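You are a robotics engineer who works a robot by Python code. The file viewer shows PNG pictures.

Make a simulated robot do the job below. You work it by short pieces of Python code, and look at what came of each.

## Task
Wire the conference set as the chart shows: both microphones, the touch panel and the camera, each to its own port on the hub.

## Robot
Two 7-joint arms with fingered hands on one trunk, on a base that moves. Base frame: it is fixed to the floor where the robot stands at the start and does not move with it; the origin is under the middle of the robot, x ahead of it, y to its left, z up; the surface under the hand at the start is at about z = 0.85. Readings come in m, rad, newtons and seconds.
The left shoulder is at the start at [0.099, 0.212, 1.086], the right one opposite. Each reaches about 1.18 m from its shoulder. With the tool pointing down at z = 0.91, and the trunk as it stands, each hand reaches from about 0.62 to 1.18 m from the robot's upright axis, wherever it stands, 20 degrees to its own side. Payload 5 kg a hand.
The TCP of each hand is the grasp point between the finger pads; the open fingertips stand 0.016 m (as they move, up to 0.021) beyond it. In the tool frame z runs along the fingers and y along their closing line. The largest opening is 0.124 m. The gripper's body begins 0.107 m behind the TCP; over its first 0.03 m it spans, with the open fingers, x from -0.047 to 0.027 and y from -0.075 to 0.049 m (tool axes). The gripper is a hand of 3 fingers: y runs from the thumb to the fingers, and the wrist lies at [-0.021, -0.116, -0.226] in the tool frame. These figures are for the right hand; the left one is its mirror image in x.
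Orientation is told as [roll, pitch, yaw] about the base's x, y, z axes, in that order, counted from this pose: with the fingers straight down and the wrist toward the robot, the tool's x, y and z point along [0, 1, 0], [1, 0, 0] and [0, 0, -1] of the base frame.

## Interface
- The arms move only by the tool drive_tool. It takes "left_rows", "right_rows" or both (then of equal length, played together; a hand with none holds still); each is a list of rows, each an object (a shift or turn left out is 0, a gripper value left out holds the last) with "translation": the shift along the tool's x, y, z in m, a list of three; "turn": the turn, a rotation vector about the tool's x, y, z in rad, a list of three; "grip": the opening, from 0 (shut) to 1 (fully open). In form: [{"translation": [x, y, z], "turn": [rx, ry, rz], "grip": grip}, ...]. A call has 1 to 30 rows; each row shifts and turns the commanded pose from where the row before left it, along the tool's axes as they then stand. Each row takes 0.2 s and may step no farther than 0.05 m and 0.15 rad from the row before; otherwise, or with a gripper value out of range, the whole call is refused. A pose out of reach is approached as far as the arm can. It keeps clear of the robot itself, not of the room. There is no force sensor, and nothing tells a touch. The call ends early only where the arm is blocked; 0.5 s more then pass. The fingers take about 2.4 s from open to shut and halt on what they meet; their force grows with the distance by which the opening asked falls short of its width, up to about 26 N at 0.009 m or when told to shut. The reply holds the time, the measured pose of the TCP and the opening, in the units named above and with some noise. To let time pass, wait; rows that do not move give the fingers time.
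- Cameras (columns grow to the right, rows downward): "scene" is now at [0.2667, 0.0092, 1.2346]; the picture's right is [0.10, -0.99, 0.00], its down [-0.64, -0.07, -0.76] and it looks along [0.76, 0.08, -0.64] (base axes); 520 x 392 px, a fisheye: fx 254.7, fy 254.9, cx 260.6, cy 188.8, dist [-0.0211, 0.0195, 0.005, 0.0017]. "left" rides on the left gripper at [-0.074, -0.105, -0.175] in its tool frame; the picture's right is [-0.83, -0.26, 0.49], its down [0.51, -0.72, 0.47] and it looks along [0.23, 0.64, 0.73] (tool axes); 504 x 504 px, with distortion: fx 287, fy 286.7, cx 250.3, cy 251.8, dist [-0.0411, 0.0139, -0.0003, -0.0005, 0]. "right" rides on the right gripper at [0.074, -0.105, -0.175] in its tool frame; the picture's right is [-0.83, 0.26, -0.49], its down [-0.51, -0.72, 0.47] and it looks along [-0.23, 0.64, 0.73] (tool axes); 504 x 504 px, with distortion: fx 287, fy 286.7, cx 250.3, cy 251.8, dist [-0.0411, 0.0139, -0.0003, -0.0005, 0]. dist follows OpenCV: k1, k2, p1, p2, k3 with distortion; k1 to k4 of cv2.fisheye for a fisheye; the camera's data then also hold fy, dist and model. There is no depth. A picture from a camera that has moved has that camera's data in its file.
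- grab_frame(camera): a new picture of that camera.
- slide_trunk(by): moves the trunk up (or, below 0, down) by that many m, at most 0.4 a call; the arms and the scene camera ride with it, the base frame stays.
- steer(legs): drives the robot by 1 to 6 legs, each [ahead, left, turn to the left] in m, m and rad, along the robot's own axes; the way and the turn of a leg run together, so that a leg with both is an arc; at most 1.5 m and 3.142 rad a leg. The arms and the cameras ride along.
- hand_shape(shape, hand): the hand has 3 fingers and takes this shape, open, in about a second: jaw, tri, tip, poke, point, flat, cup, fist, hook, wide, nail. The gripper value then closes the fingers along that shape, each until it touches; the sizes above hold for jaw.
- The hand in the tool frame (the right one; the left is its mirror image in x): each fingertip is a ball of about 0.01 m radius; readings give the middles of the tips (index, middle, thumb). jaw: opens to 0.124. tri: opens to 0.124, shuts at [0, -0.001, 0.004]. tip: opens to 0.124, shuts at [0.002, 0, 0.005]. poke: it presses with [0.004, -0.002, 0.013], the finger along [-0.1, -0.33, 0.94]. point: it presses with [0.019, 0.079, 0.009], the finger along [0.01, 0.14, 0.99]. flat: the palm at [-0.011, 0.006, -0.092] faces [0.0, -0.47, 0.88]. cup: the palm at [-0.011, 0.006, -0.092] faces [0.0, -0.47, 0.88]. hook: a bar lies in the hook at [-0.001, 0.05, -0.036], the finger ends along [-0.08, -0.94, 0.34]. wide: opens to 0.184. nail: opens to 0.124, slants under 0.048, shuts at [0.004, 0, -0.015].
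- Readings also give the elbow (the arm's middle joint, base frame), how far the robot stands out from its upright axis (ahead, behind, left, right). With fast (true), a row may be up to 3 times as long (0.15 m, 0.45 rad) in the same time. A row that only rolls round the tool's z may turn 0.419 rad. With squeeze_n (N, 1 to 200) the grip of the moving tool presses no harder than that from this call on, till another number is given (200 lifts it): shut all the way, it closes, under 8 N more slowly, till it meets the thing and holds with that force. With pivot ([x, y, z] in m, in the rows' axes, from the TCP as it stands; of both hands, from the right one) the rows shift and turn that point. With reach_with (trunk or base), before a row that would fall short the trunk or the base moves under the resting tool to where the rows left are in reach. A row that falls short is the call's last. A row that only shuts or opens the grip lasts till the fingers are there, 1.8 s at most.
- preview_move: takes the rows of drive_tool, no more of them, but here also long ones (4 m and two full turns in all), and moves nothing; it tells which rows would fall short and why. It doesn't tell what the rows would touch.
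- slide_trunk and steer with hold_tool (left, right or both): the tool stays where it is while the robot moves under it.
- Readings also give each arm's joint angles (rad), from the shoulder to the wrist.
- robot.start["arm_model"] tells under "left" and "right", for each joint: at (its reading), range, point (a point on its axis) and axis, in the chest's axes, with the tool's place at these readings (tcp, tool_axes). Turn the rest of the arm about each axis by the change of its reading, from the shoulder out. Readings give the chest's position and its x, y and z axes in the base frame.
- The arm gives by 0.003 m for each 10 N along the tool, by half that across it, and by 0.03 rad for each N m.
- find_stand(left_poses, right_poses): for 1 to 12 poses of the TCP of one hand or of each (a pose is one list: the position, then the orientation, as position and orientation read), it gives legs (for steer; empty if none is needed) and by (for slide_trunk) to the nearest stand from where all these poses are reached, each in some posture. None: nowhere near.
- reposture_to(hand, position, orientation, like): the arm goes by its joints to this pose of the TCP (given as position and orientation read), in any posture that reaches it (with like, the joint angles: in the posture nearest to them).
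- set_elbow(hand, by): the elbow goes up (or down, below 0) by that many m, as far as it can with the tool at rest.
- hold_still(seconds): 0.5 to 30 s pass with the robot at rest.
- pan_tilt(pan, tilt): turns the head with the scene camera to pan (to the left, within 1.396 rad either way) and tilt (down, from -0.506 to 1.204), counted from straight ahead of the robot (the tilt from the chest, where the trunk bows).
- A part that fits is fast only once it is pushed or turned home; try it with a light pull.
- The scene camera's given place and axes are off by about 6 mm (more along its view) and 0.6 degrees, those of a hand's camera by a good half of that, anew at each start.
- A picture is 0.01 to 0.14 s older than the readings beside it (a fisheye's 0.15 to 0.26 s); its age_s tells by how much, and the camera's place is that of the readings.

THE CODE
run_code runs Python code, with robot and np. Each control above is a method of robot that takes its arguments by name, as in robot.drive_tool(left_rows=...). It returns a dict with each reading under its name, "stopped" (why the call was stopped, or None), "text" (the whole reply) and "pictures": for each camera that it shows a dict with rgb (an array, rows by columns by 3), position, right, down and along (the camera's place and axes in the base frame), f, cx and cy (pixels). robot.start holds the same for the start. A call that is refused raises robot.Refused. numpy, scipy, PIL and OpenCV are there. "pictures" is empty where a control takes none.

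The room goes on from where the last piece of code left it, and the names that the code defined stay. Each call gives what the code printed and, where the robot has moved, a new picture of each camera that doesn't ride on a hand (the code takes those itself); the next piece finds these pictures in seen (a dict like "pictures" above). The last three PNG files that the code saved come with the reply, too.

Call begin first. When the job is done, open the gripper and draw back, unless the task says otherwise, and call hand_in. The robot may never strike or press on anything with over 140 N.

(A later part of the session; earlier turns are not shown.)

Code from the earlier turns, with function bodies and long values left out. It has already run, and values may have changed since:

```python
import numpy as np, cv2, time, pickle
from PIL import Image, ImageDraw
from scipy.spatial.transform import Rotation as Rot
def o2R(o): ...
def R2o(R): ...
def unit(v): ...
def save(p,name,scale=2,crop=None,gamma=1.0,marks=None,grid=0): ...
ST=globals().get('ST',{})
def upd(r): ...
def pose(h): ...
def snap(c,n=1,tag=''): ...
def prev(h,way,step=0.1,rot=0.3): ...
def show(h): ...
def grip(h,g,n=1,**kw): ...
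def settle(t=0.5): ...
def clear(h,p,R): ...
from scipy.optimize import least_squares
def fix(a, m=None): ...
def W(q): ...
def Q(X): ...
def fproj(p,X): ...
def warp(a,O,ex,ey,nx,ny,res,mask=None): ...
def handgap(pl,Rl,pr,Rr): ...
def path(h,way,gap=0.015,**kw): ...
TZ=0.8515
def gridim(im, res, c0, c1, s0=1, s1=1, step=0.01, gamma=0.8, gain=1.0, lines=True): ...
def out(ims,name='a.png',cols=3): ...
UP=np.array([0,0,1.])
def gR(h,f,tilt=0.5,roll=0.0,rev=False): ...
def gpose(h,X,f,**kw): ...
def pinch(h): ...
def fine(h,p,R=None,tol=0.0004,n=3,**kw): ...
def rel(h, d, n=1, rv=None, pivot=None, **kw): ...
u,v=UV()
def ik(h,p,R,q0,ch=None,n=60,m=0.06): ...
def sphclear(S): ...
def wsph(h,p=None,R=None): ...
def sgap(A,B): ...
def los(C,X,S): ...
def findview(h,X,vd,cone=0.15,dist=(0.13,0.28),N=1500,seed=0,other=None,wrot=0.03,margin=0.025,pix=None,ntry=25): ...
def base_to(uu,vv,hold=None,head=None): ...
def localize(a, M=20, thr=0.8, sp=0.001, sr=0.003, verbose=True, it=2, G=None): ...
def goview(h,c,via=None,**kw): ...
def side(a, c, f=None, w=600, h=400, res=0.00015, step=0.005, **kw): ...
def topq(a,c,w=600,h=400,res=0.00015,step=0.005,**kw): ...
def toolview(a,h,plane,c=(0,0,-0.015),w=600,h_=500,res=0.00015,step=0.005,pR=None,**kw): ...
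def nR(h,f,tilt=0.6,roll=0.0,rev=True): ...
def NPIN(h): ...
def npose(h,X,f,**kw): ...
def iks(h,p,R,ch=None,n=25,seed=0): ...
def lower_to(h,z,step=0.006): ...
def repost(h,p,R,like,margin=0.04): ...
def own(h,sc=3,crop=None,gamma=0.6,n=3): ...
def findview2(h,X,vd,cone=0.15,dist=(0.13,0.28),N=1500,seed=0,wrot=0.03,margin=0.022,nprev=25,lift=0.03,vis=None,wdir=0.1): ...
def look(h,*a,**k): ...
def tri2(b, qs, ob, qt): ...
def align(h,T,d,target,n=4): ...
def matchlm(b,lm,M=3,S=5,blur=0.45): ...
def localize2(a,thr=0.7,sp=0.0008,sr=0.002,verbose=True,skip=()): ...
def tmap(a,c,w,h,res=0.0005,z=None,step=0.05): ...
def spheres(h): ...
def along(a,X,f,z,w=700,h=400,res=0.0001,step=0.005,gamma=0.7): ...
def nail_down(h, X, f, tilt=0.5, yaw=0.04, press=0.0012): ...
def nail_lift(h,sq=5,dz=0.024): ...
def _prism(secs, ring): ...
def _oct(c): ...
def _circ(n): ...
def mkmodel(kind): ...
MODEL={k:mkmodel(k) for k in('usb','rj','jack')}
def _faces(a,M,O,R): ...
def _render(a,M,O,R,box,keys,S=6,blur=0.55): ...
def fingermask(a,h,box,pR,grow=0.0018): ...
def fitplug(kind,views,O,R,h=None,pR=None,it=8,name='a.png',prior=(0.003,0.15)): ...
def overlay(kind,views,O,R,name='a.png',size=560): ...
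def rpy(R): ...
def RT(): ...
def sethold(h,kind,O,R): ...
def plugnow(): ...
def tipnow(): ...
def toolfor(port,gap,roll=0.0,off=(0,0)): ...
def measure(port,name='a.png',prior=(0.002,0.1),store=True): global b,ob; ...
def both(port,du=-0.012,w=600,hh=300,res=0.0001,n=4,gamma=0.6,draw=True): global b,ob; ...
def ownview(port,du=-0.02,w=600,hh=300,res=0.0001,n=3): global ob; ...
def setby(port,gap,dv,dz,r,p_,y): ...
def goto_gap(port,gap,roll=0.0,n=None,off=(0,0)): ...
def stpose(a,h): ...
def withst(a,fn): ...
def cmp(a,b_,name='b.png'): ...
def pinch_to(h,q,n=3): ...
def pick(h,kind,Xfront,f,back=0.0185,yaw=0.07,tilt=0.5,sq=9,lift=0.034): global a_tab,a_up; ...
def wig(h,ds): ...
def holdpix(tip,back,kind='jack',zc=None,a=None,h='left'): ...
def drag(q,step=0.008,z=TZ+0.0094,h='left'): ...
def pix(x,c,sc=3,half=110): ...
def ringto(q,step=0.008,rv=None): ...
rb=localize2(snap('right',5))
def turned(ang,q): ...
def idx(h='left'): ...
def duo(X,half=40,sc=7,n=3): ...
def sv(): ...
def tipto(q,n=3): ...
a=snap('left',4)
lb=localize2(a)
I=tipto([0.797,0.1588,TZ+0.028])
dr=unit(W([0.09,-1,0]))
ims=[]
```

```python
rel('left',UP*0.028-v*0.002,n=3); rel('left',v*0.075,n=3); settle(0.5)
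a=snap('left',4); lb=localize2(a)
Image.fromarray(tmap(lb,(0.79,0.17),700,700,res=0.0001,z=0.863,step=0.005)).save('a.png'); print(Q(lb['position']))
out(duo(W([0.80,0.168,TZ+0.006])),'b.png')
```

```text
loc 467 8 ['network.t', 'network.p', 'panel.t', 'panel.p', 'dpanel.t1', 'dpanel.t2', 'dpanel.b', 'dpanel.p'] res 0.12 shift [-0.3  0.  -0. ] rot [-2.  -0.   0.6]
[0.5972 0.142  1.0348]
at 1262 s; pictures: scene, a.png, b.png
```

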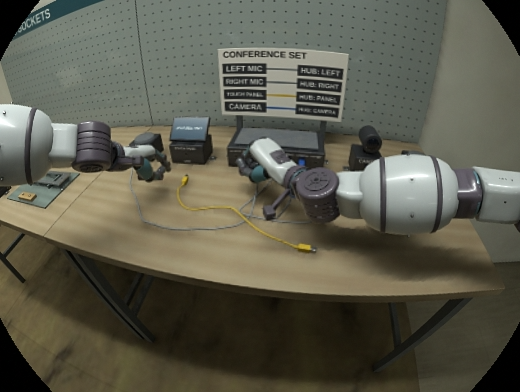

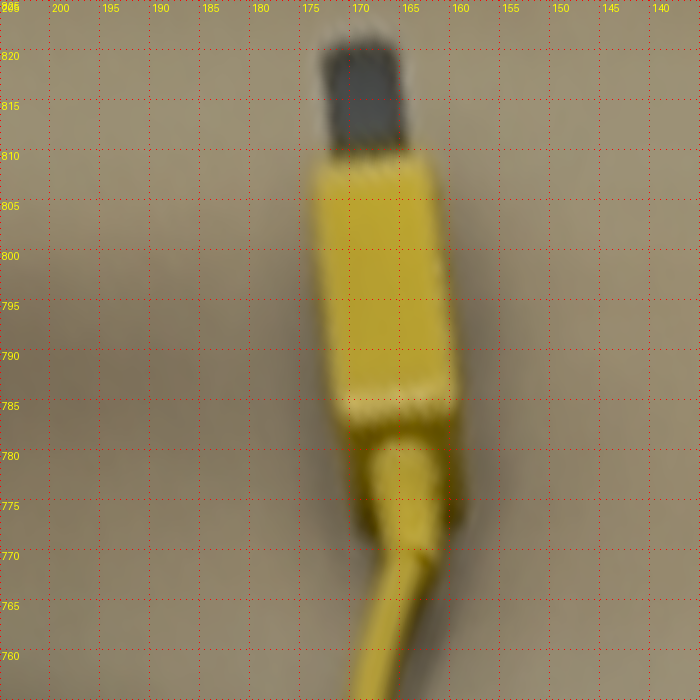

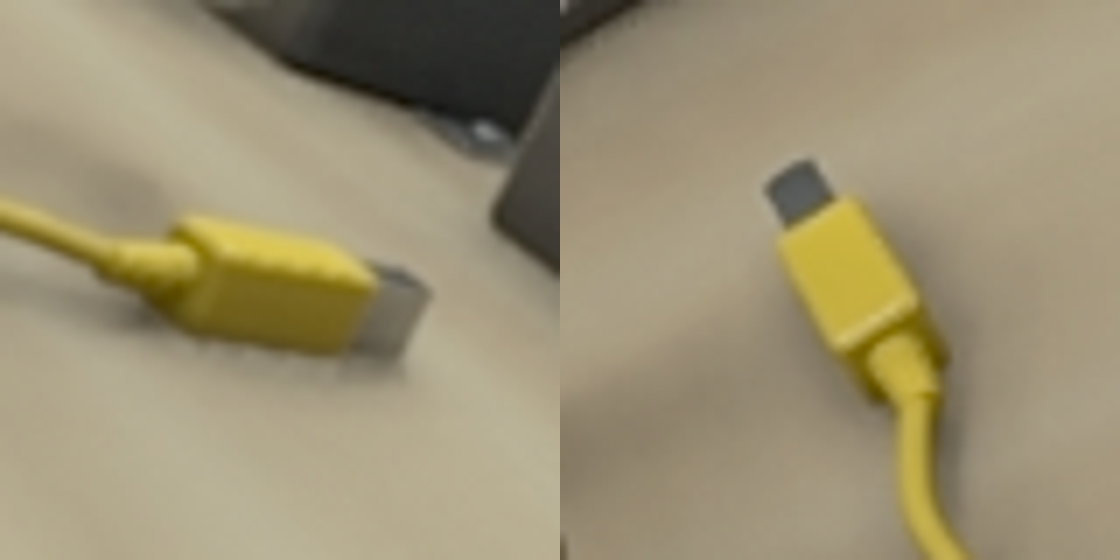

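```python
rel('left',UP*0.06,n=2)
p,R=pose('right'); path('right',[(p+UP*0.08-v*0.1-u*0.04,R),(W([0.72,-0.3,1.08]),o2R([-0.3,-0.4,1.0]))],step=0.04,rot=0.12)
upd(robot.hand_shape(shape='tip',hand='left')); grip('left',0.065)
path('left',[(W([0.74,0.06,0.98]),o2R([0,0,0.11]))],rot=0.12); settle(0.5)
p,R=pose('left'); X=p+R@np.array([0,0.02,-0.06])
look('right',X,-R[:,0]*-1,dist=(0.25,0.42),cone=0.06,N=3000,wdir=0.5)
a=fix(snap('right',4)); p,R=pose('left')
print(R.T@(a['position']-p))
im=warp(a,p+R@np.array([-0.003,0.0,-0.07]),R[:,1],R[:,2],800,900,0.00022)
Image.fromarray(gridim(im,0.00022,0.0,-0.07,1,1,0.01,gamma=0.6)).save('a.png'); print(ST['left_fingertips'])
```

```text
right at [ 0.7497 -0.2205  1.0796] err mm [ 1.1 -1.4 -0.4] rot [ 0.001  0.002 -0.006] w 0.0 clear 0.031 ('table', 13)
left width 0.0109 tips [[-0.0029, 0.0131, 0.0046], [0.0151, -0.0048, -0.057], [0.0, -0.0144, 0.0027]]
left at [0.7279 0.1394 0.9793] err mm [-1.  -1.5 -0.7] rot [0.004 0.002 0.005] w 0.0103 clear 0.076 ('table', 2)
view d=0.255 w [ 0.03  1.   -0.  ] pix [102. 110.] p [ 0.9105 -0.0505  1.0627] o [-0.78 -0.78  1.8 ] q [-0.79  2.55  1.34  1.56  0.91  0.22  0.27] [15, 0, 0, 0]
arm clear 0.097 [-1.141, 2.553, 1.861, 1.555, 2.241, -0.23, -1.339]
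[-0.2538  0.0101 -0.0596]
[[-0.0036, 0.0142, 0.0052], [0.0129, -0.0041, -0.0575], [0.0, -0.0144, 0.0027]]
at 1276 s; pictures: scene, a.png
```

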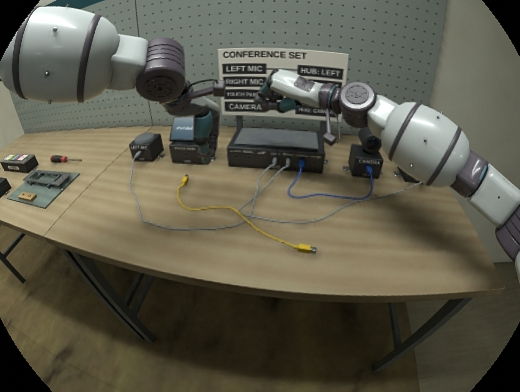

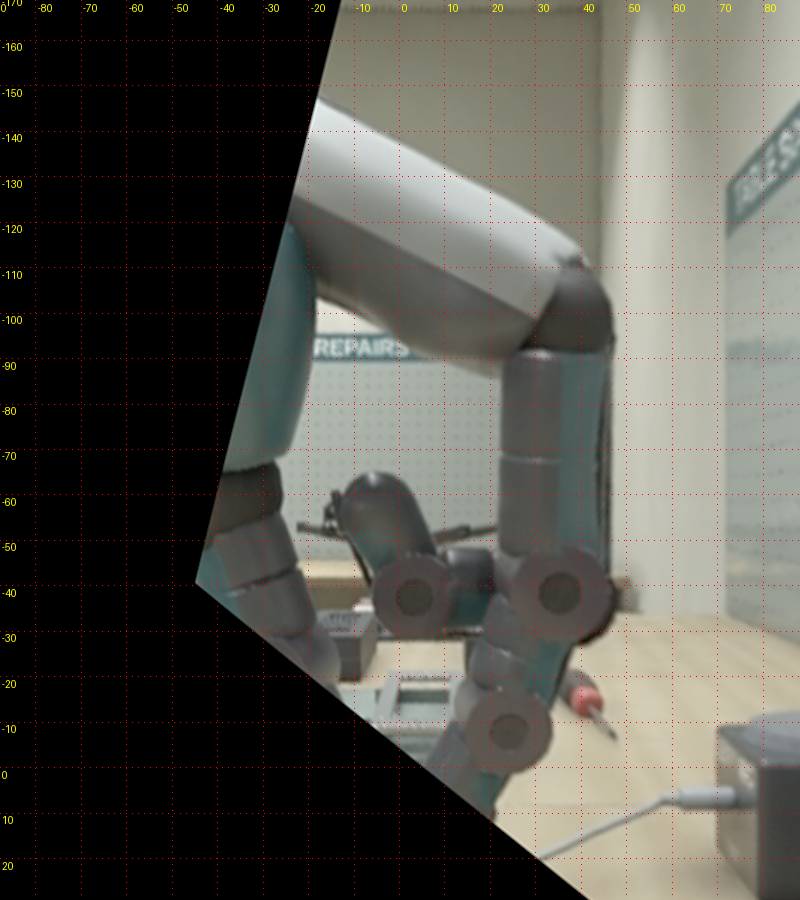

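```python
p,R=pose('right'); path('right',[(p-v*0.12-u*0.05+UP*0.03,R),(W([0.70,-0.36,1.06]),o2R([0,0,0.5]))],step=0.04,rot=0.12)
path('left',[(W([0.72,0.14,1.05]),o2R([-0.3,0,0.11]))],rot=0.12)
base_to(-0.12,-0.09)
upd(robot.hand_shape(shape='tip',hand='right')); grip('right',0.2)
R=gR('right',v,tilt=0.6,rev=True); print(np.round(R2o(R),2))
path('right',[(W([0.60,-0.24,0.93]),R)],rot=0.12); settle(0.5)
a=snap('right',4); rb=localize2(a); save(a,'b.png',1.6,gamma=0.7)
Image.fromarray(tmap(rb,(0.60,-0.15),1200,700,res=0.00015,z=0.863,step=0.01)).save('a.png'); print(Q(rb['position'])); show('right')
print([(np.round(c,3).tolist(),r) for c,r in spheres('right')])
```

```text
Traceback (most recent call last):
  File "code220", line 1, in <module>
    p,R=pose('right'); path('right',[(p-v*0.12-u*0.05+UP*0.03,R),(W([0.70,-0.36,1.06]),o2R([0,0,0.5]))],step=0.04,rot=0.12)
                       ~~~~^^^^^^^^^^^^^^^^^^^^^^^^^^^^^^^^^^^^^^^^^^^^^^^^^^^^^^^^^^^^^^^^^^^^^^^^^^^^^^^^^^^^^^^^^^^^^^^^
Exception: right hand would fall short: row 6 (row 6: joint 2 at its end (1 is at the shoulder); short by 0.036 m and 0.209 rad; another posture of the arm reaches the last pose; with reach_with the robot looks for a place from which the rows are in reach)
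right fingertips at the last pose, as now bent (base frame): [[0.725, -0.276, 1.13], [0.733, -0.297, 1.129], [0.74, -0.248, 1.083]]
at 1276 s; pictures: scene
```

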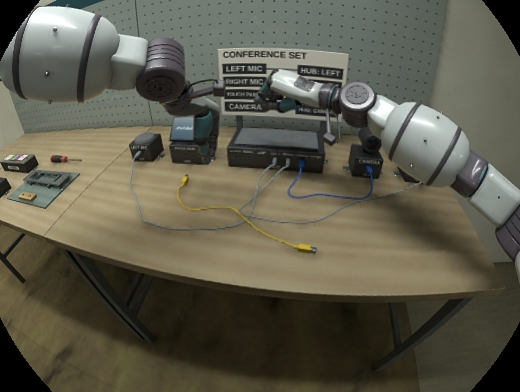

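```python
path('left',[(W([0.72,0.14,1.05]),o2R([-0.3,0,0.11]))],rot=0.12)
p,R=pose('right'); path('right',[(p-v*0.2-u*0.05+UP*0.03,R),(W([0.76,-0.42,1.10]),o2R([-0.4,-0.4,1.2]))],step=0.04,rot=0.12)
base_to(-0.12,-0.09)
upd(robot.hand_shape(shape='tip',hand='right')); grip('right',0.2)
R=gR('right',v,tilt=0.6,rev=True); print(np.round(R2o(R),2))
path('right',[(W([0.60,-0.24,0.93]),R)],rot=0.12); settle(0.5)
a=snap('right',4); rb=localize2(a); save(a,'b.png',1.6,gamma=0.7)
Image.fromarray(tmap(rb,(0.60,-0.15),1200,700,res=0.00015,z=0.863,step=0.01)).save('a.png'); print(Q(rb['position'])); show('right')
print([(np.round(c,3).tolist(),r) for c,r in spheres('right')])
```

```text
left at [0.6999 0.218  1.0491] err mm [-0.4 -0.2 -0.9] rot [0.001 0.    0.   ] w 0.0103 clear 0.111 ('panel', 8)
right at [ 0.8    -0.3346  1.1015] err mm [-1.5 -0.6  1.5] rot [ 0.003  0.004 -0.006] w 0.0 clear 0.088 ('camera', 13)
base [-0.119 -0.088  0.   ] 0.11
right width 0.0222 tips [[0.0025, 0.0212, 0.0056], [-0.0129, -0.0036, -0.057], [0.0003, -0.0238, 0.0033]]
[ 0.6 -0.   0. ]
right at [ 0.6241 -0.1726  0.9298] err mm [ 1.4  0.1 -0.2] rot [ 0.004 -0.002  0.003] w 0.0222 clear 0.065 ('table', 2)
loc 471 34 ['network.t', 'network.p', 'panel.t', 'panel.p', 'line.t', 'line.p', 'left.t', 'right.t', 'camera.t', 'laptop.t', 'laptop.p', 'dcam.t1', 'dcam.t2', 'dpanel.t2'] res 0.05 shift [-0.5  0.  -0.5] rot [-0.2  1.   0.4]
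[ 0.4921 -0.2657  1.1112]
right p [ 0.6242 -0.1727  0.9297] o [0.599, -0.005, 0.006] w 0.0222 q [-0.524, 2.03, 1.063, 2.159, 1.087, -0.651, 1.63] elb [0.2767, -0.6863, 1.1863] t 1289.2
[([0.002, 0.021, 0.006], 0.0095), ([-0.013, -0.004, -0.057], 0.0105), ([0.0, -0.024, 0.003], 0.0105), ([0.006, 0.036, -0.01], 0.012), ([0.009, 0.048, -0.044], 0.014), ([0.002, -0.045, -0.012], 0.013), ([0.012, 0.04, -0.095], 0.017), ([-0.018, 0.04, -0.095], 0.017), ([-0.016, 0.033, -0.037], 0.014), ([-0.014, 0.003, -0.04], 0.013), ([0.003, -0.059, -0.058], 0.017), ([0.0, -0.045, -0.09], 0.028), ([-0.022, 0.0, -0.135], 0.025), ([0.008, 0.0, -0.135], 0.025), ([-0.022, -0.05, -0.13], 0.025), ([-0.021, -0.075, -0.17], 0.045), ([-0.021, -0.116, -0.226], 0.065), ([0.074, -0.105, -0.175], 0.025)]
at 1289 s; pictures: scene, b.png, a.png
```

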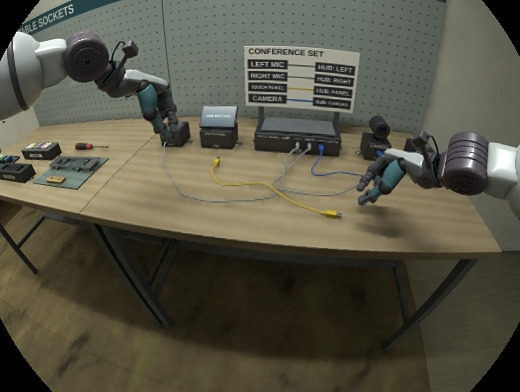

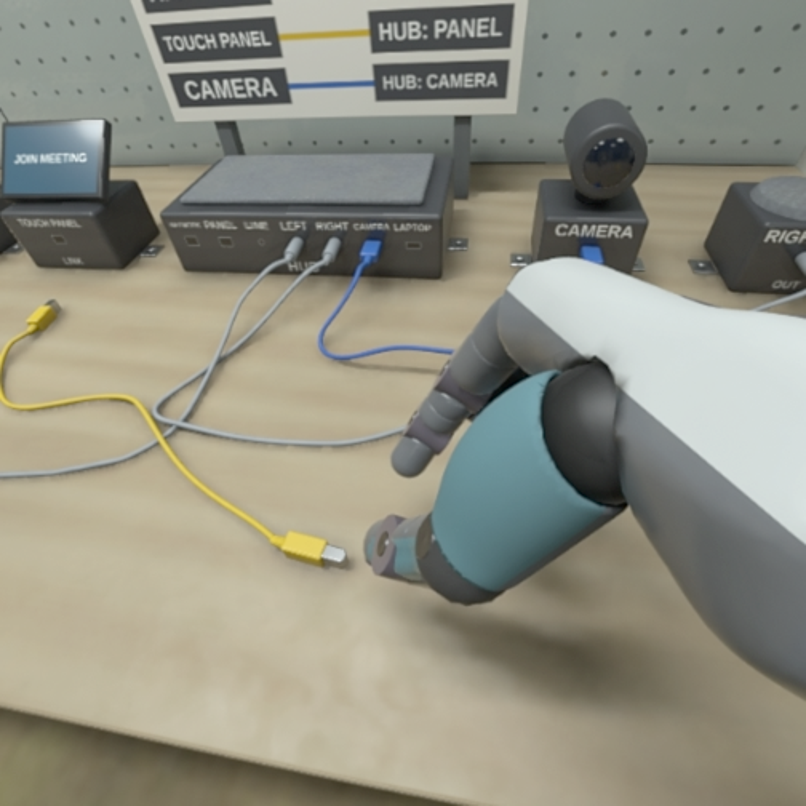

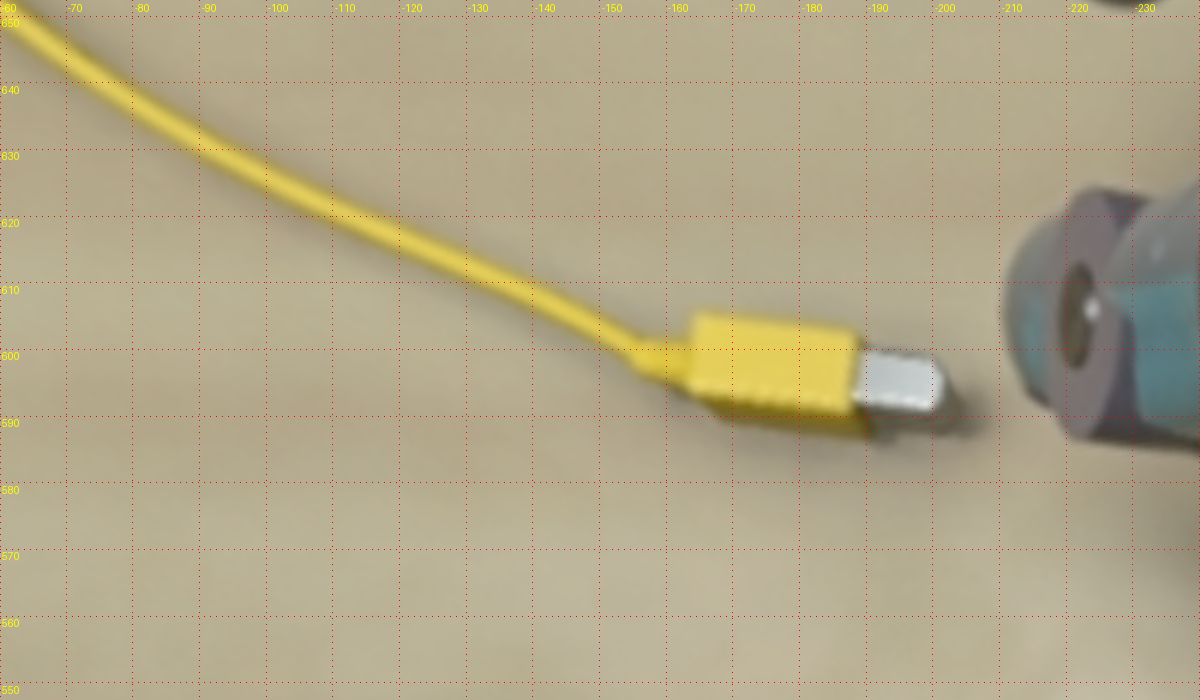

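```python
def hdv(deg): return W([np.cos(np.radians(deg)),np.sin(np.radians(deg)),0])
hd0=-96.3; F0=W([0.5965,-0.1882,TZ+0.005]); d0=hdv(hd0)
pg,Rg=gpose('right',F0-d0*0.005+UP*0.005,-d0,tilt=0.85,rev=True)
print('pick',np.round(R2o(Rg),2),[round(X_[2]-r-TZ,3) for X_,r in wsph('right',pg,Rg)])
def hposes(P,hd,roll,F0,hd0,pg,Rg,tl=0.5):
    # P: plug's body front at the handover
    Rz=Rot.from_rotvec(UP*np.radians(hd-hd0)).as_matrix(); d=hdv(hd); M=Rot.from_rotvec(d*roll).as_matrix()@Rz
    return (P+M@(pg-F0),M@Rg),gpose('left',P-d*0.0185,d,tilt=tl,rev=True)
for hd in(-120,-100,-80):
  for roll,z in((-1.571,0.97),(1.571,1.09)):
    P=W([0.66,-0.10,z]); (pr,Rr),(pl,Rl)=hposes(P,hd,roll,F0,hd0,pg,Rg)
    (pm,Rm),_=hposes((P+F0)/2+UP*0.03,(hd+hd0)/2,roll/2,F0,hd0,pg,Rg)
    tr=prev('right',[(pg,Rg),(pg+UP*0.05,Rg),(pm,Rm),(pr,Rr)])['text'][:110].replace('\n',' '); tl=prev('left',[(pl,Rl)])['text'][:22]
    q=ik('right',pr,Rr,ST['right_joint angles'])
    print(hd,roll,np.round(Q(Rr[:,1]),2),np.round(Q(Rr[:,2]),2),'gap %.3f'%handgap(pl,Rl,pr,Rr),'clr %.3f'%clear('right',pr,Rr)[0],None if q is None else np.round(q,2),'|',tr,'|',tl)
```

```text
pick [ 0.85  0.02 -0.1 ] [np.float64(-0.0), np.float64(0.029), np.float64(-0.0), np.float64(0.01), np.float64(0.032), np.float64(0.009), np.float64(0.065), np.float64(0.043), np.float64(0.009), np.float64(0.014), np.float64(0.036), np.float64(0.044), np.float64(0.059), np.float64(0.082), np.float64(0.057), np.float64(0.065), np.float64(0.083), np.float64(0.16)]
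-120 -1.571 [-0.07 -0.08 -0.99] [-0.2   0.98 -0.06] gap 0.008 clr 0.059 [-0.73  2.43  1.22  1.5   2.63 -1.09  1.85] | every row is in reach right fingertips at the last pose, as now bent (base frame): [[0.672, -0.026, 0.949], [0 | every row is in reach

-120 1.571 [-0.03 -0.1   0.99] [0.95 0.32 0.06] gap 0.008 clr 0.042 [-0.97  2.42  1.25  2.13 -0.98 -1.46  2.15] | every row is in reach right fingertips at the last pose, as now bent (base frame): [[0.665, -0.023, 1.111], [0 | every row is in reach

-100 -1.571 [-0.04 -0.1  -0.99] [-0.52  0.85 -0.06] gap 0.008 clr 0.059 None | every row is in reach right fingertips at the last pose, as now bent (base frame): [[0.671, -0.025, 0.949], [0 | every row is in reach

-100 1.571 [ 0.01 -0.11  0.99] [0.78 0.62 0.06] gap 0.008 clr 0.042 [-1.09  2.28  1.41  2.06 -1.25 -1.07  2.54] | every row is in reach right fingertips at the last pose, as now bent (base frame): [[0.664, -0.024, 1.111], [0 | every row is in reach

-80 -1.571 [-0.01 -0.11 -0.99] [-0.78  0.62 -0.06] gap 0.008 clr 0.059 None | right hand would fall short: row 7, 8 (row 7: joint 2 at its end (1 is at the shoulder); short by 0.006 m and  | every row is in reach

-80 1.571 [ 0.04 -0.1   0.99] [0.52 0.85 0.06] gap 0.008 clr 0.042 None | right hand would fall short: row 8 (row 8: joint 1, 7 at its end (1 is at the shoulder); short by 0.029 m and  | every row is in reach
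at 1289 s; pictures: scene
```

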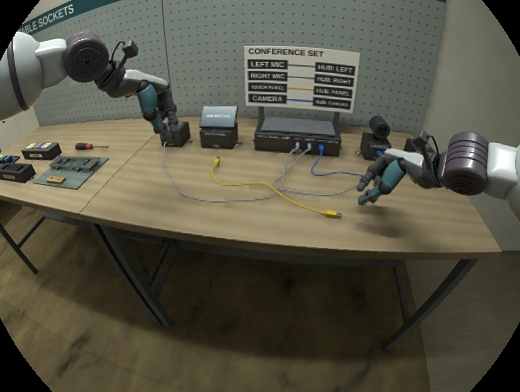

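```python
t=np.array(ST['right_fingertips'])
path('right',[(pg+UP*0.03,Rg)],rot=0.12); fine('right',pg+UP*0.012,Rg,margin=0.003)
print([np.round(Q(x)-[0,0,TZ],4) for x in pinch('right')],np.round(Q(F0-d0*0.005),4))
a1=snap('right',3)
c=np.mean(pinch('right'),0); tgt=F0-d0*0.005; tgt[2]=TZ+0.0095
rel('right',tgt-c,n=4); settle(0.5); print([np.round(Q(x)-[0,0,TZ],4) for x in pinch('right')])
a2=snap('right',3)
grip('right',0.0,squeeze_n=10); settle(0.6); a3=snap('right',3); P3=pose('right')
rel('right',UP*0.03,n=4); settle(0.5); a4=snap('right',3); print(ST['right_grip_width'])
out([np.array(save(x,None,5.5,crop=(205,255,305,355),gamma=0.6,grid=10)) for x in (a1,a2,a3,a4)],'a.png',2)
```

```text
right at [ 0.6128 -0.1198  0.8912] err mm [-0.6  1.1 -1.8] rot [-0.     0.003  0.001] w 0.0222 clear 0.030 ('table', 2)
right fine err [0.6 0.7 0.2] [0.001 0.001 0.001]
[array([ 0.619 , -0.1856,  0.0214]), array([ 0.5744, -0.1792,  0.0223])] [ 0.597  -0.1832  0.8565]
[array([ 0.6194, -0.1858,  0.0114]), array([ 0.5738, -0.178 ,  0.0132])]
right width 0.0107 tips [[0.0035, 0.0134, 0.0061], [-0.0129, -0.0036, -0.057], [0.0013, -0.0184, 0.0043]]
0.0054
at 1299 s; pictures: scene, a.png
```

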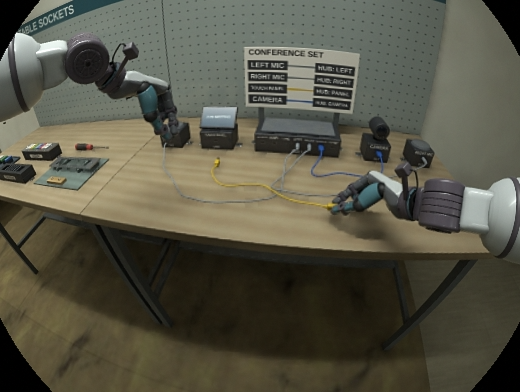

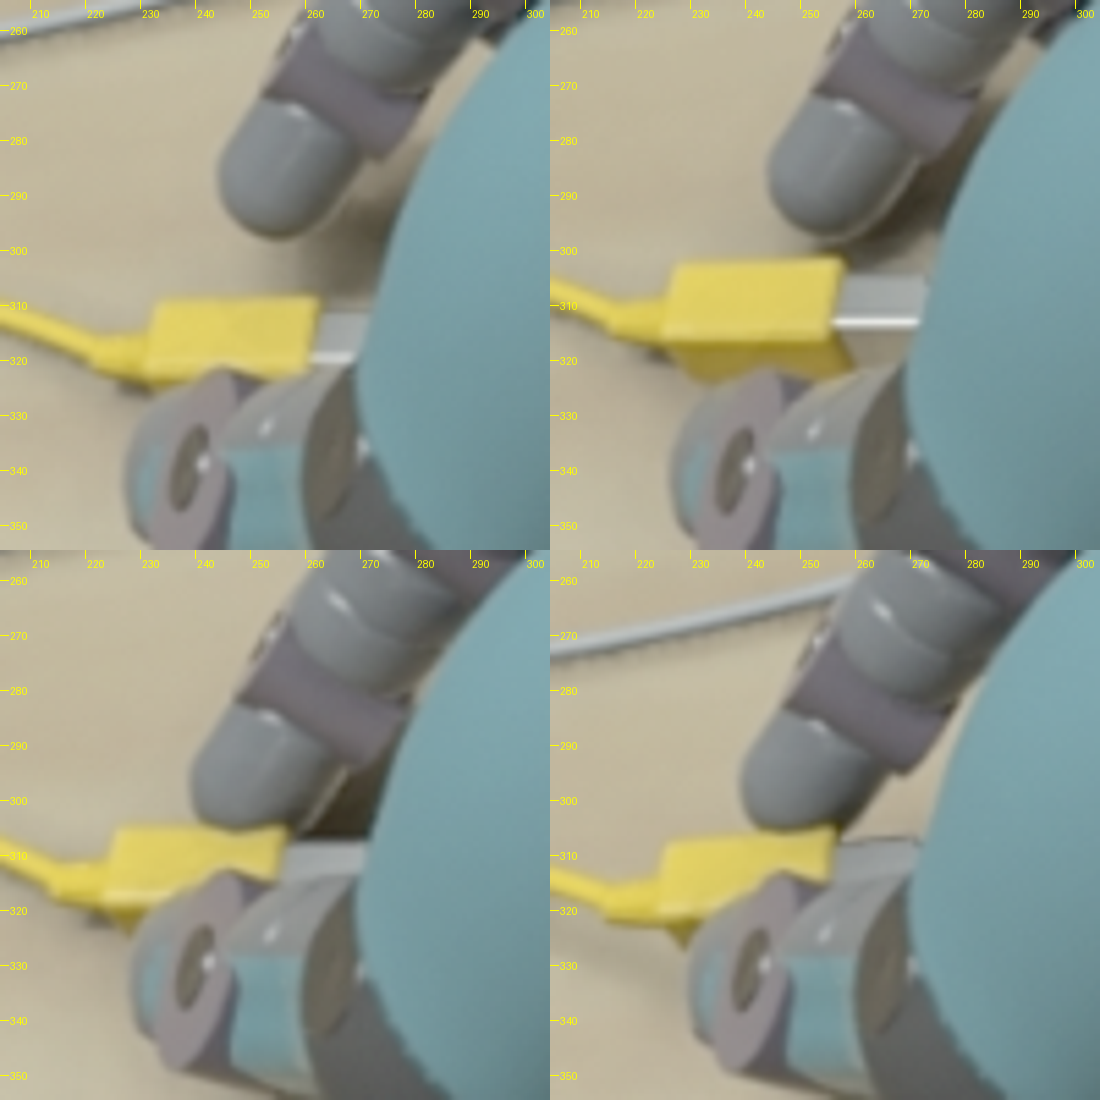

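```python
pg,Rg=P3
hd=-112; P=W([0.66,-0.10,0.965])
(pr,Rr),(pl,Rl)=hposes(P,hd,-1.571,F0,hd0,pg,Rg)
(pm,Rm),_=hposes((P+F0)/2+UP*0.02,(hd+hd0)/2,-0.7,F0,hd0,pg,Rg)
path('right',[(pm,Rm),(pr,Rr)],step=0.015,rot=0.1); settle(0.5); show('right')
grip('left',0.27)
d=hdv(hd); zl=Rl[:,2]
path('left',[(pl-zl*0.10,Rl),(pl-zl*0.05,Rl)],rot=0.12); settle(0.5)
al=fix(snap('left',4)); ar=fix(snap('right',4))
out([np.array(save(x,None,1.4,gamma=0.7)) for x in (al,ar)],'b.png')
ims=[]
for x in (al,ar):
    uv=fproj(x,P-d*0.008).astype(int); ims.append(np.array(save(x,None,7,crop=(uv[0]-45,uv[1]-45,uv[0]+45,uv[1]+45),gamma=0.7,grid=10,marks=[fproj(x,P)])))
out(ims,'a.png')
```

```text
right at [ 0.6733 -0.0274  0.9652] err mm [-0.8  0.2 -0.5] rot [-0.001 -0.005 -0.004] w 0.0089 clear 0.032 ('table', 0)
right p [ 0.673  -0.0272  0.9648] o [-0.908, 1.467, -2.038] w 0.0084 q [-0.815, 2.471, 1.333, 1.403, 2.571, -1.25, 1.784] elb [0.4299, -0.5282, 1.1498] t 1303.2
left width 0.0344 tips [[-0.0009, 0.0261, 0.0047], [0.0122, -0.0046, -0.0572], [0.0006, -0.0268, 0.004]]
left at [0.6755 0.0171 1.0103] err mm [-0.8 -0.9 -1.4] rot [-0.     0.002  0.001] w 0.0347 clear 0.146 ('table', 2)
at 1308 s; pictures: scene, b.png, a.png
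```

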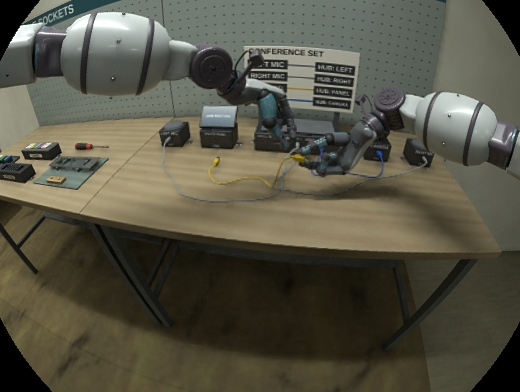

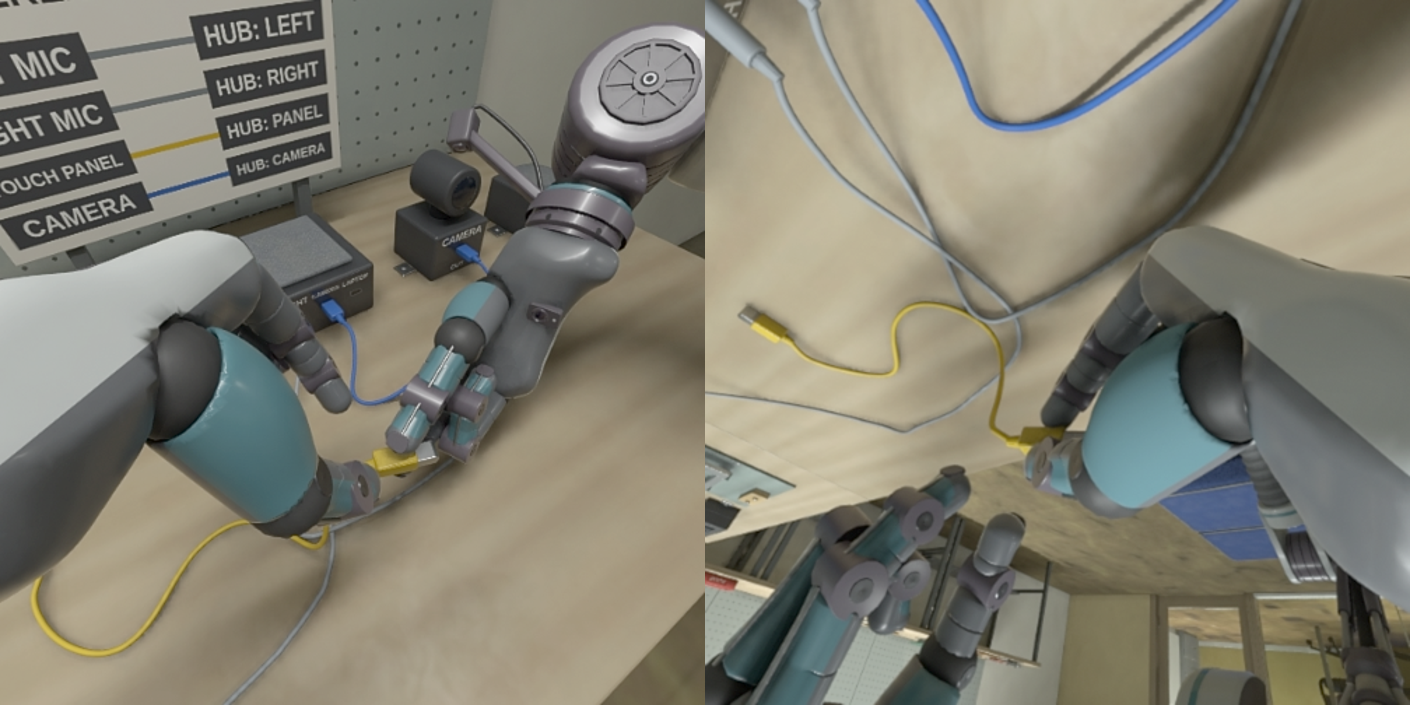

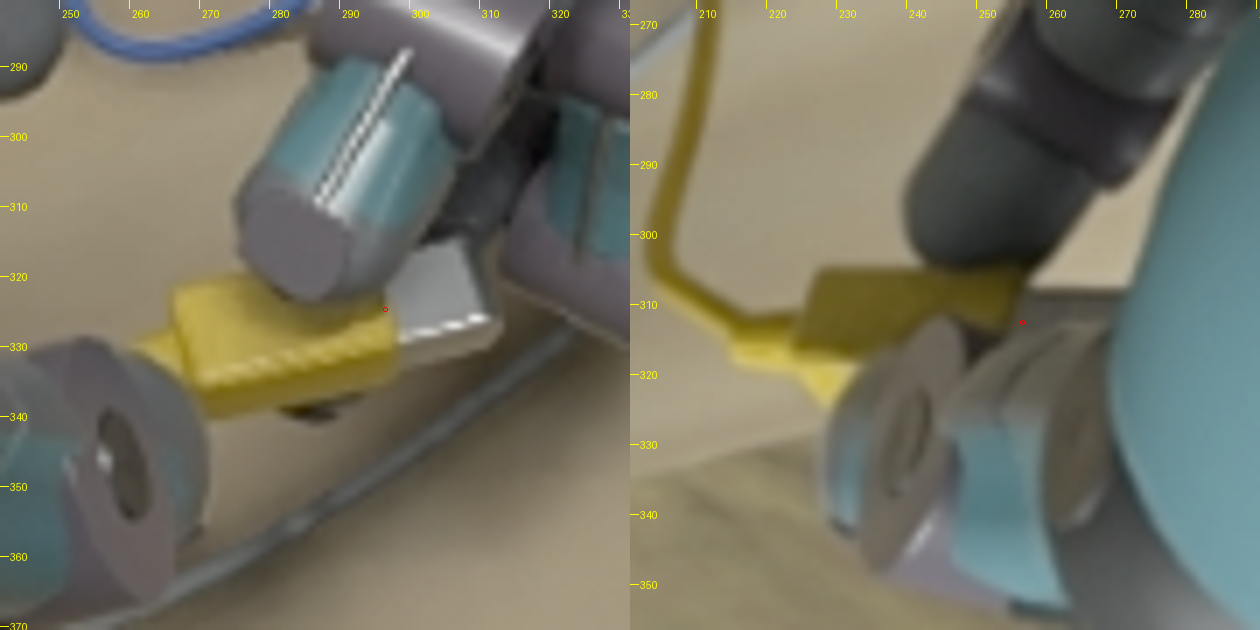

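```python
MODEL['rj']=dict(L=0.013,parts=[_prism([(-0.025,0.00675,0.006),(-0.0007,0.00675,0.006),(0,0.0062,0.0053)],_oct(0.0008)),_prism([(0,0.00585,0.004),(0.011,0.00585,0.004),(0.013,0.0055,0.0022)],_oct(0.0003))])
Rp0=np.c_[d,np.cross(UP,d),UP]
# corners: (model point, view, pixel)
obs=[([-0.0247,0.0064,0.0057],al,[266.3,322]),([-0.0247,-0.0064,0.0057],al,[269,335]),([-0.0003,-0.0064,0.0057],al,[297.3,327.7]),
     ([0.011,0.00585,0.004],al,[306.6,314.6]),([0.011,-0.00585,0.004],al,[311,326]),([-0.0247,-0.0064,-0.0057],al,[271,340.3]),
     ([-0.0247,0.0064,-0.0057],ar,[227.2,305]),([-0.0003,0.0064,-0.0057],ar,[257.3,304.7]),([-0.0247,0.0064,0.0057],ar,[223.7,317.2]),([-0.0247,-0.0064,0.0057],ar,[229,324.5])]
def fitpts(obs,O,R):
    f=lambda x: np.r_[np.concatenate([fproj(a,O+x[:3]+R@Rot.from_rotvec(x[3:]).as_matrix()@np.array(m))-px for m,a,px in obs]),x[3:]/0.3]
    r=least_squares(f,np.zeros(6),x_scale=[0.001]*3+[0.05]*3); print('res',np.round(r.fun[:-3],1))
    return O+r.x[:3],R@Rot.from_rotvec(r.x[3:]).as_matrix()
O,Rp=fitpts(obs,P,Rp0); print(np.round((Q(O)-Q(P))*1e3,1),np.round(rpy(Rp),3),np.radians(hd))
overlay('rj',[al,ar],O,Rp,'a.png')
```

```text
res [ 1.  -0.1  1.3 -0.   1.4  0.9  0.9 -0.3  0.6 -0.   0.6  0.9 -0.5 -1.3 -1.6  0.5 -1.9 -1.  -1.2  0.9]
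[-1.5  0.8  2.4] [-0.049 -0.104 -1.945] -1.9547687622336491
at 1308 s; pictures: a.png
```

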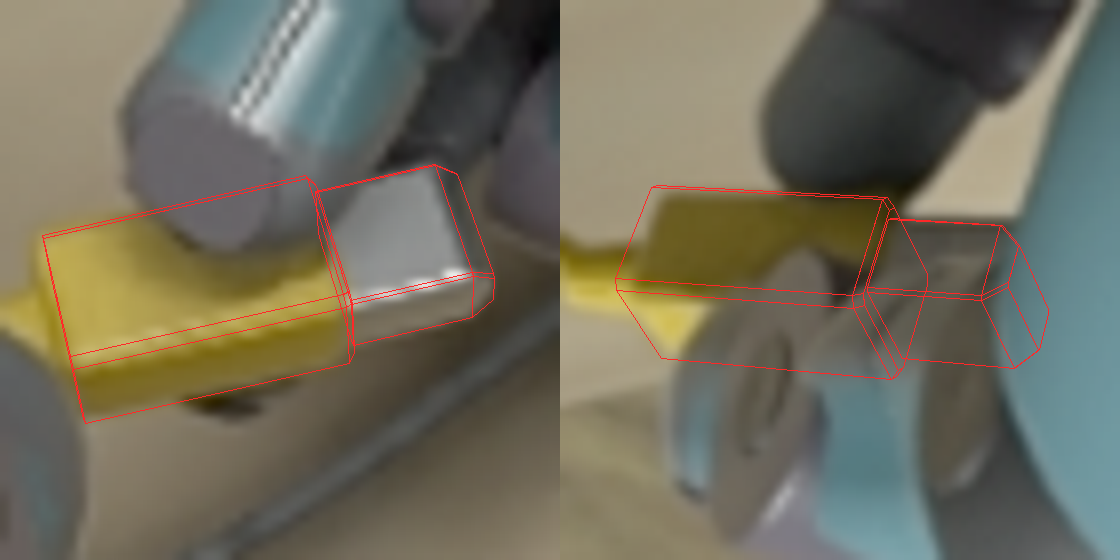

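```python
grip('left',0.21)
fx=Rp[:,0]; pl,Rl=gpose('left',O-fx*0.018,fx,tilt=0.55,roll=-0.03,rev=True); zl=Rl[:,2]
print('gap',handgap(pl,Rl,*pose('right')))
path('left',[(pl-zl*0.022,Rl)],step=0.008,gap=0.002); settle(0.5)
def two(X,half=45,sc=7):
    global al,ar
    al=fix(snap('left',3)); ar=fix(snap('right',3)); ims=[]
    for x in (al,ar):
        uv=fproj(x,X).astype(int); ims.append(np.array(save(x,None,sc,crop=(uv[0]-half,uv[1]-half,uv[0]+half,uv[1]+half),gamma=0.7,grid=10)))
    return ims
ims=two(O-fx*0.012,sc=6)
path('left',[(pl,Rl)],step=0.005,gap=0.002); settle(0.5)
print([np.round(Rp.T@(x-O)*1e3,1) for x in pinch('left')],[np.round(Rp.T@(x-O)*1e3,1) for x in pinch('right')])
out(ims+two(O-fx*0.012,sc=6),'a.png',2)
```

```text
left width 0.0224 tips [[-0.0018, 0.0228, 0.0042], [0.0135, -0.0039, -0.0564], [0.0, -0.0238, 0.004]]
gap 0.006865471696423259
left at [0.6744 0.0077 0.9845] err mm [ 0.7 -0.1 -0.8] rot [ 0.002 -0.004  0.   ] w 0.0253 clear 0.121 ('table', 2)
left at [ 0.6721 -0.0046  0.9679] err mm [1.1 0.6 0.1] rot [ 0.003 -0.003  0.001] w 0.0253 clear 0.104 ('table', 2)
[array([-21.5,  23.8,   1.1]), array([-18. , -22.6,  -0.7])] [array([ -7. ,   7.3, -13.1]), array([-5. ,  7.3, 17. ])]
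at 1313 s; pictures: scene, a.png
```

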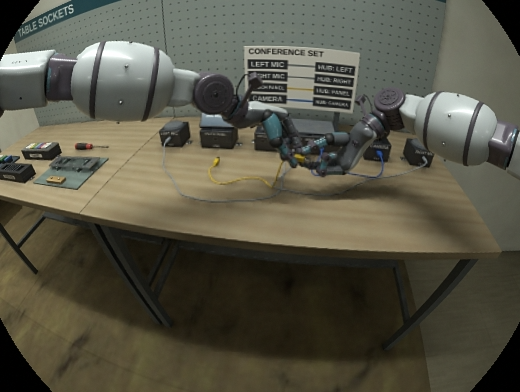

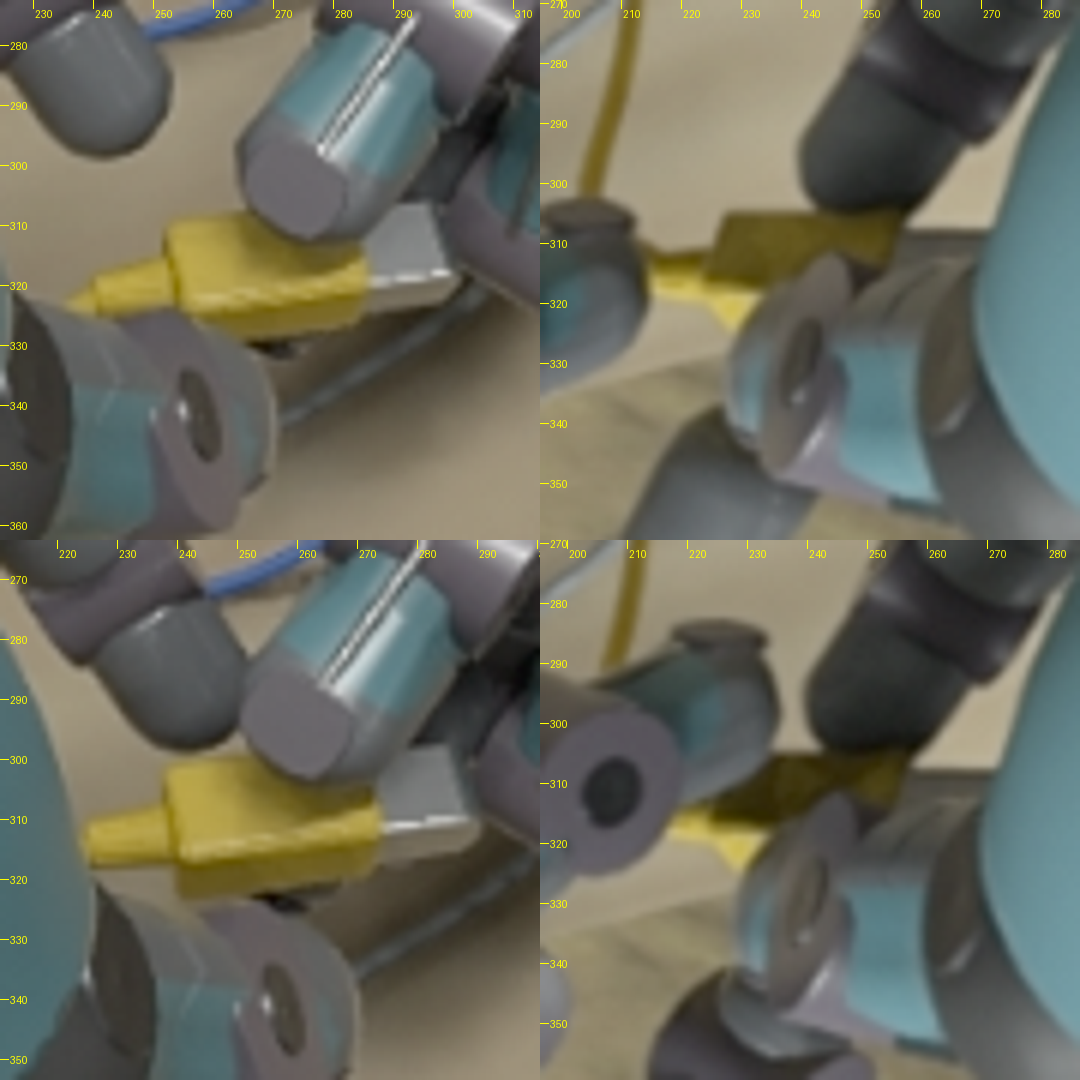

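```python
rel('left',UP*0.0006,n=1); settle(0.5)
grip('left',0.0,squeeze_n=9); settle(0.8)
ims=two(O-fx*0.012,sc=6); print([np.round(Rp.T@(x-O)*1e3,1) for x in pinch('left')],ST['left_grip_width'])
upd(robot.drive_tool(right_rows=[{'grip':0.22}])); settle(0.5); print(ST['right_grip_width'],ST['left_grip_width'])
ims+=two(O-fx*0.012,sc=6)
out(ims,'a.png',2)
```

```text
left width 0.0102 tips [[-0.003, 0.0148, 0.0051], [0.0133, -0.0059, -0.0641], [0.0005, -0.0157, 0.0027]]
[array([-17.4,  13.9,   1.2]), array([-18.3, -16.8,   0.5])] 0.0102
0.0259 0.0102
at 1319 s; pictures: scene, a.png
```

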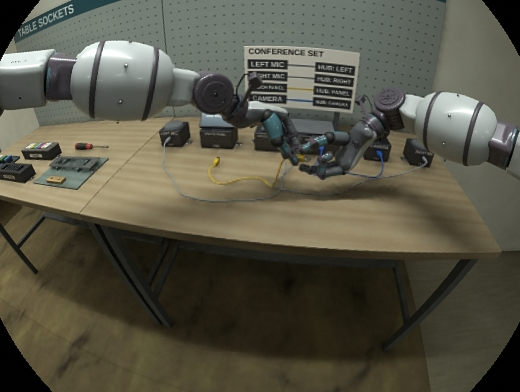

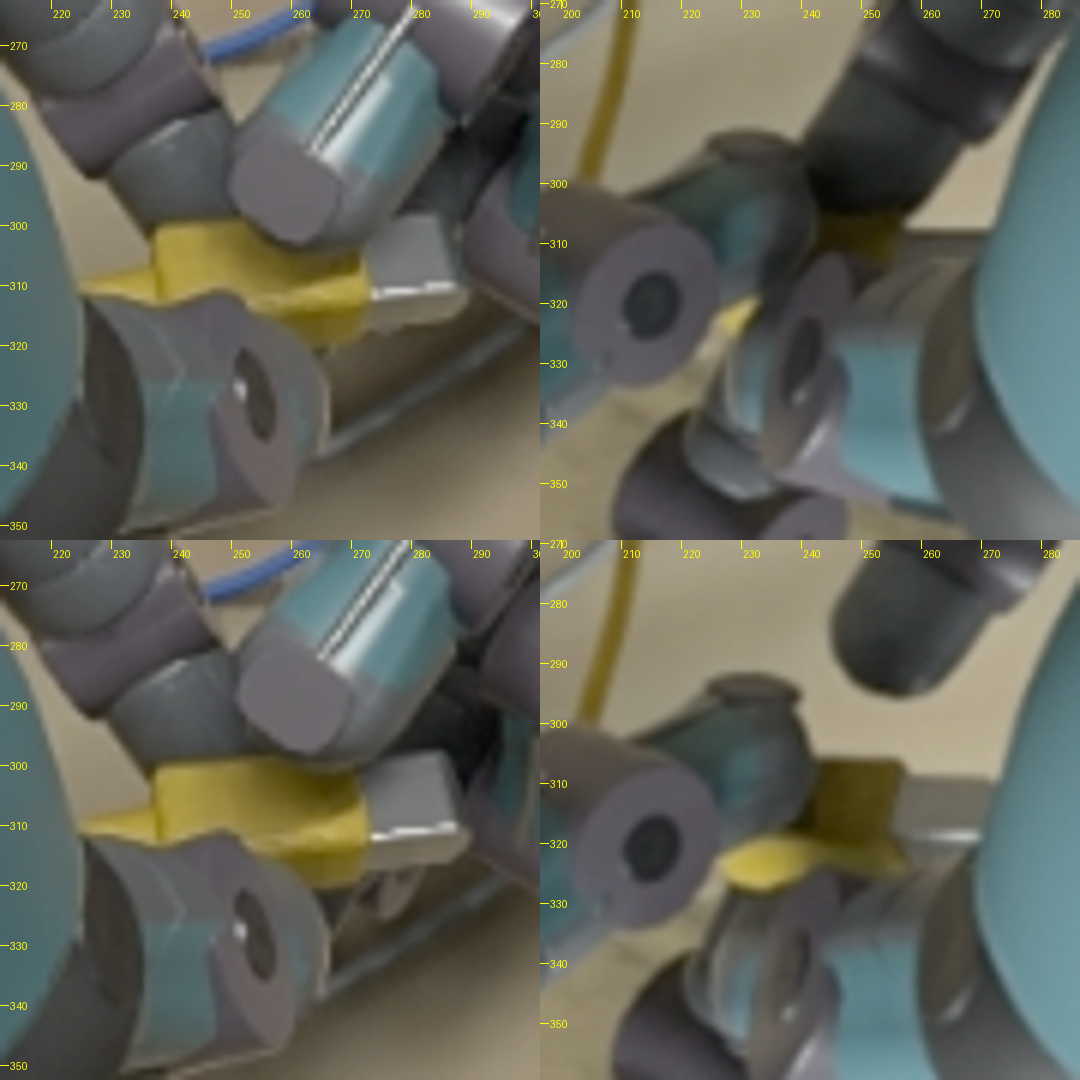

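```python
p,R=pose('right'); rel('right',-R[:,2]*0.035+fx*0.015,n=5); settle(0.5)
upd(robot.hand_shape(shape='tip',hand='right')) if False else None
rel('right',-R[:,2]*0.03+fx*0.02+UP*0.015,n=3); settle(0.5)
al=fix(snap('left',4)); ar=fix(snap('right',4))
O1,R1=fitplug('rj',[al,ar],O,Rp,'left',name='a.png',prior=(0.002,0.1))
print(np.round((Q(O1)-Q(O))*1e3,1),np.round(rpy(R1),3))
a_ref=al
```

```text
fit rms [16.8, 9.8] sd [0.063 0.103 0.111 0.012 0.01  0.008]
[ 0.5  0.5 -1.8] [ 0.001 -0.036 -1.918]
at 1322 s; pictures: scene, a.png
```

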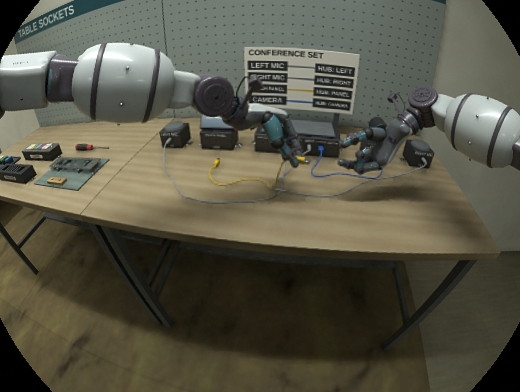

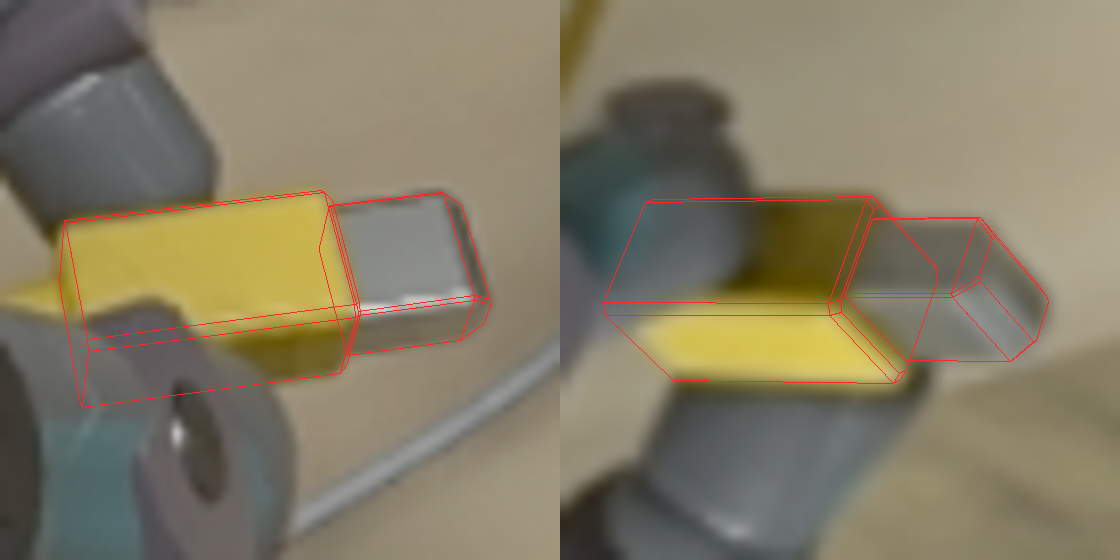

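```python
sethold('left','rj',O1,R1)
p,R=pose('right')
path('right',[(p-v*0.08+UP*0.08,R),(W([0.66,-0.42,1.12]),o2R([-0.3,0.3,-0.3])),(W([0.66,-0.48,1.12]),o2R([-0.4,-0.3,1.0]))],step=0.04,rot=0.14)
upd(robot.hand_shape(shape='fist',hand='right')); grip('right',0.0)
base_to(0.0,-0.29,hold='left')
p0,Ra=pose('left'); c0=np.mean(pinch('left'),0)
p1,Ra1=toolfor('panel',0.08); p2,Ra2=toolfor('panel',0.03)
way=[turned(0.9,(0.72,-0.03,0.955)),(p1+UP*0.025,Ra1),(p2,Ra2)]
path('left',way,step=0.02,rot=0.1); settle(0.5); show('left')
a=snap('left',3); cmp(a_ref,a); save(a,'a.png',1.6,gamma=0.7)
```

```text
in hand [-14.8  -0.6  14.9] [-0.815 -0.08   0.574]
right at [ 0.7085 -0.4032  1.1214] err mm [-0.2  1.4  1.4] rot [-0.006  0.002  0.003] w 0.0259 clear 0.080 ('table', 4)
right width 0.0 tips [[0.0089, -0.007, -0.0688], [-0.0142, -0.0084, -0.0696], [0.027, 0.0211, -0.0226]]
base [ 0.0027 -0.2879  0.    ] 0.114
left at [0.8274 0.0886 0.8925] err mm [-0.4  1.7 -0.5] rot [0.004 0.001 0.002] w 0.0072 clear 0.028 ('table', 0)
left p [0.8275 0.0884 0.8924] o [-0.611, 0.025, 1.763] w 0.0072 q [-0.737, 2.374, 1.189, 1.876, 0.929, -1.733, 2.976] elb [0.4293, 0.2791, 1.1768] t 1341.5
at 1342 s; pictures: scene, b.png, a.png
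```

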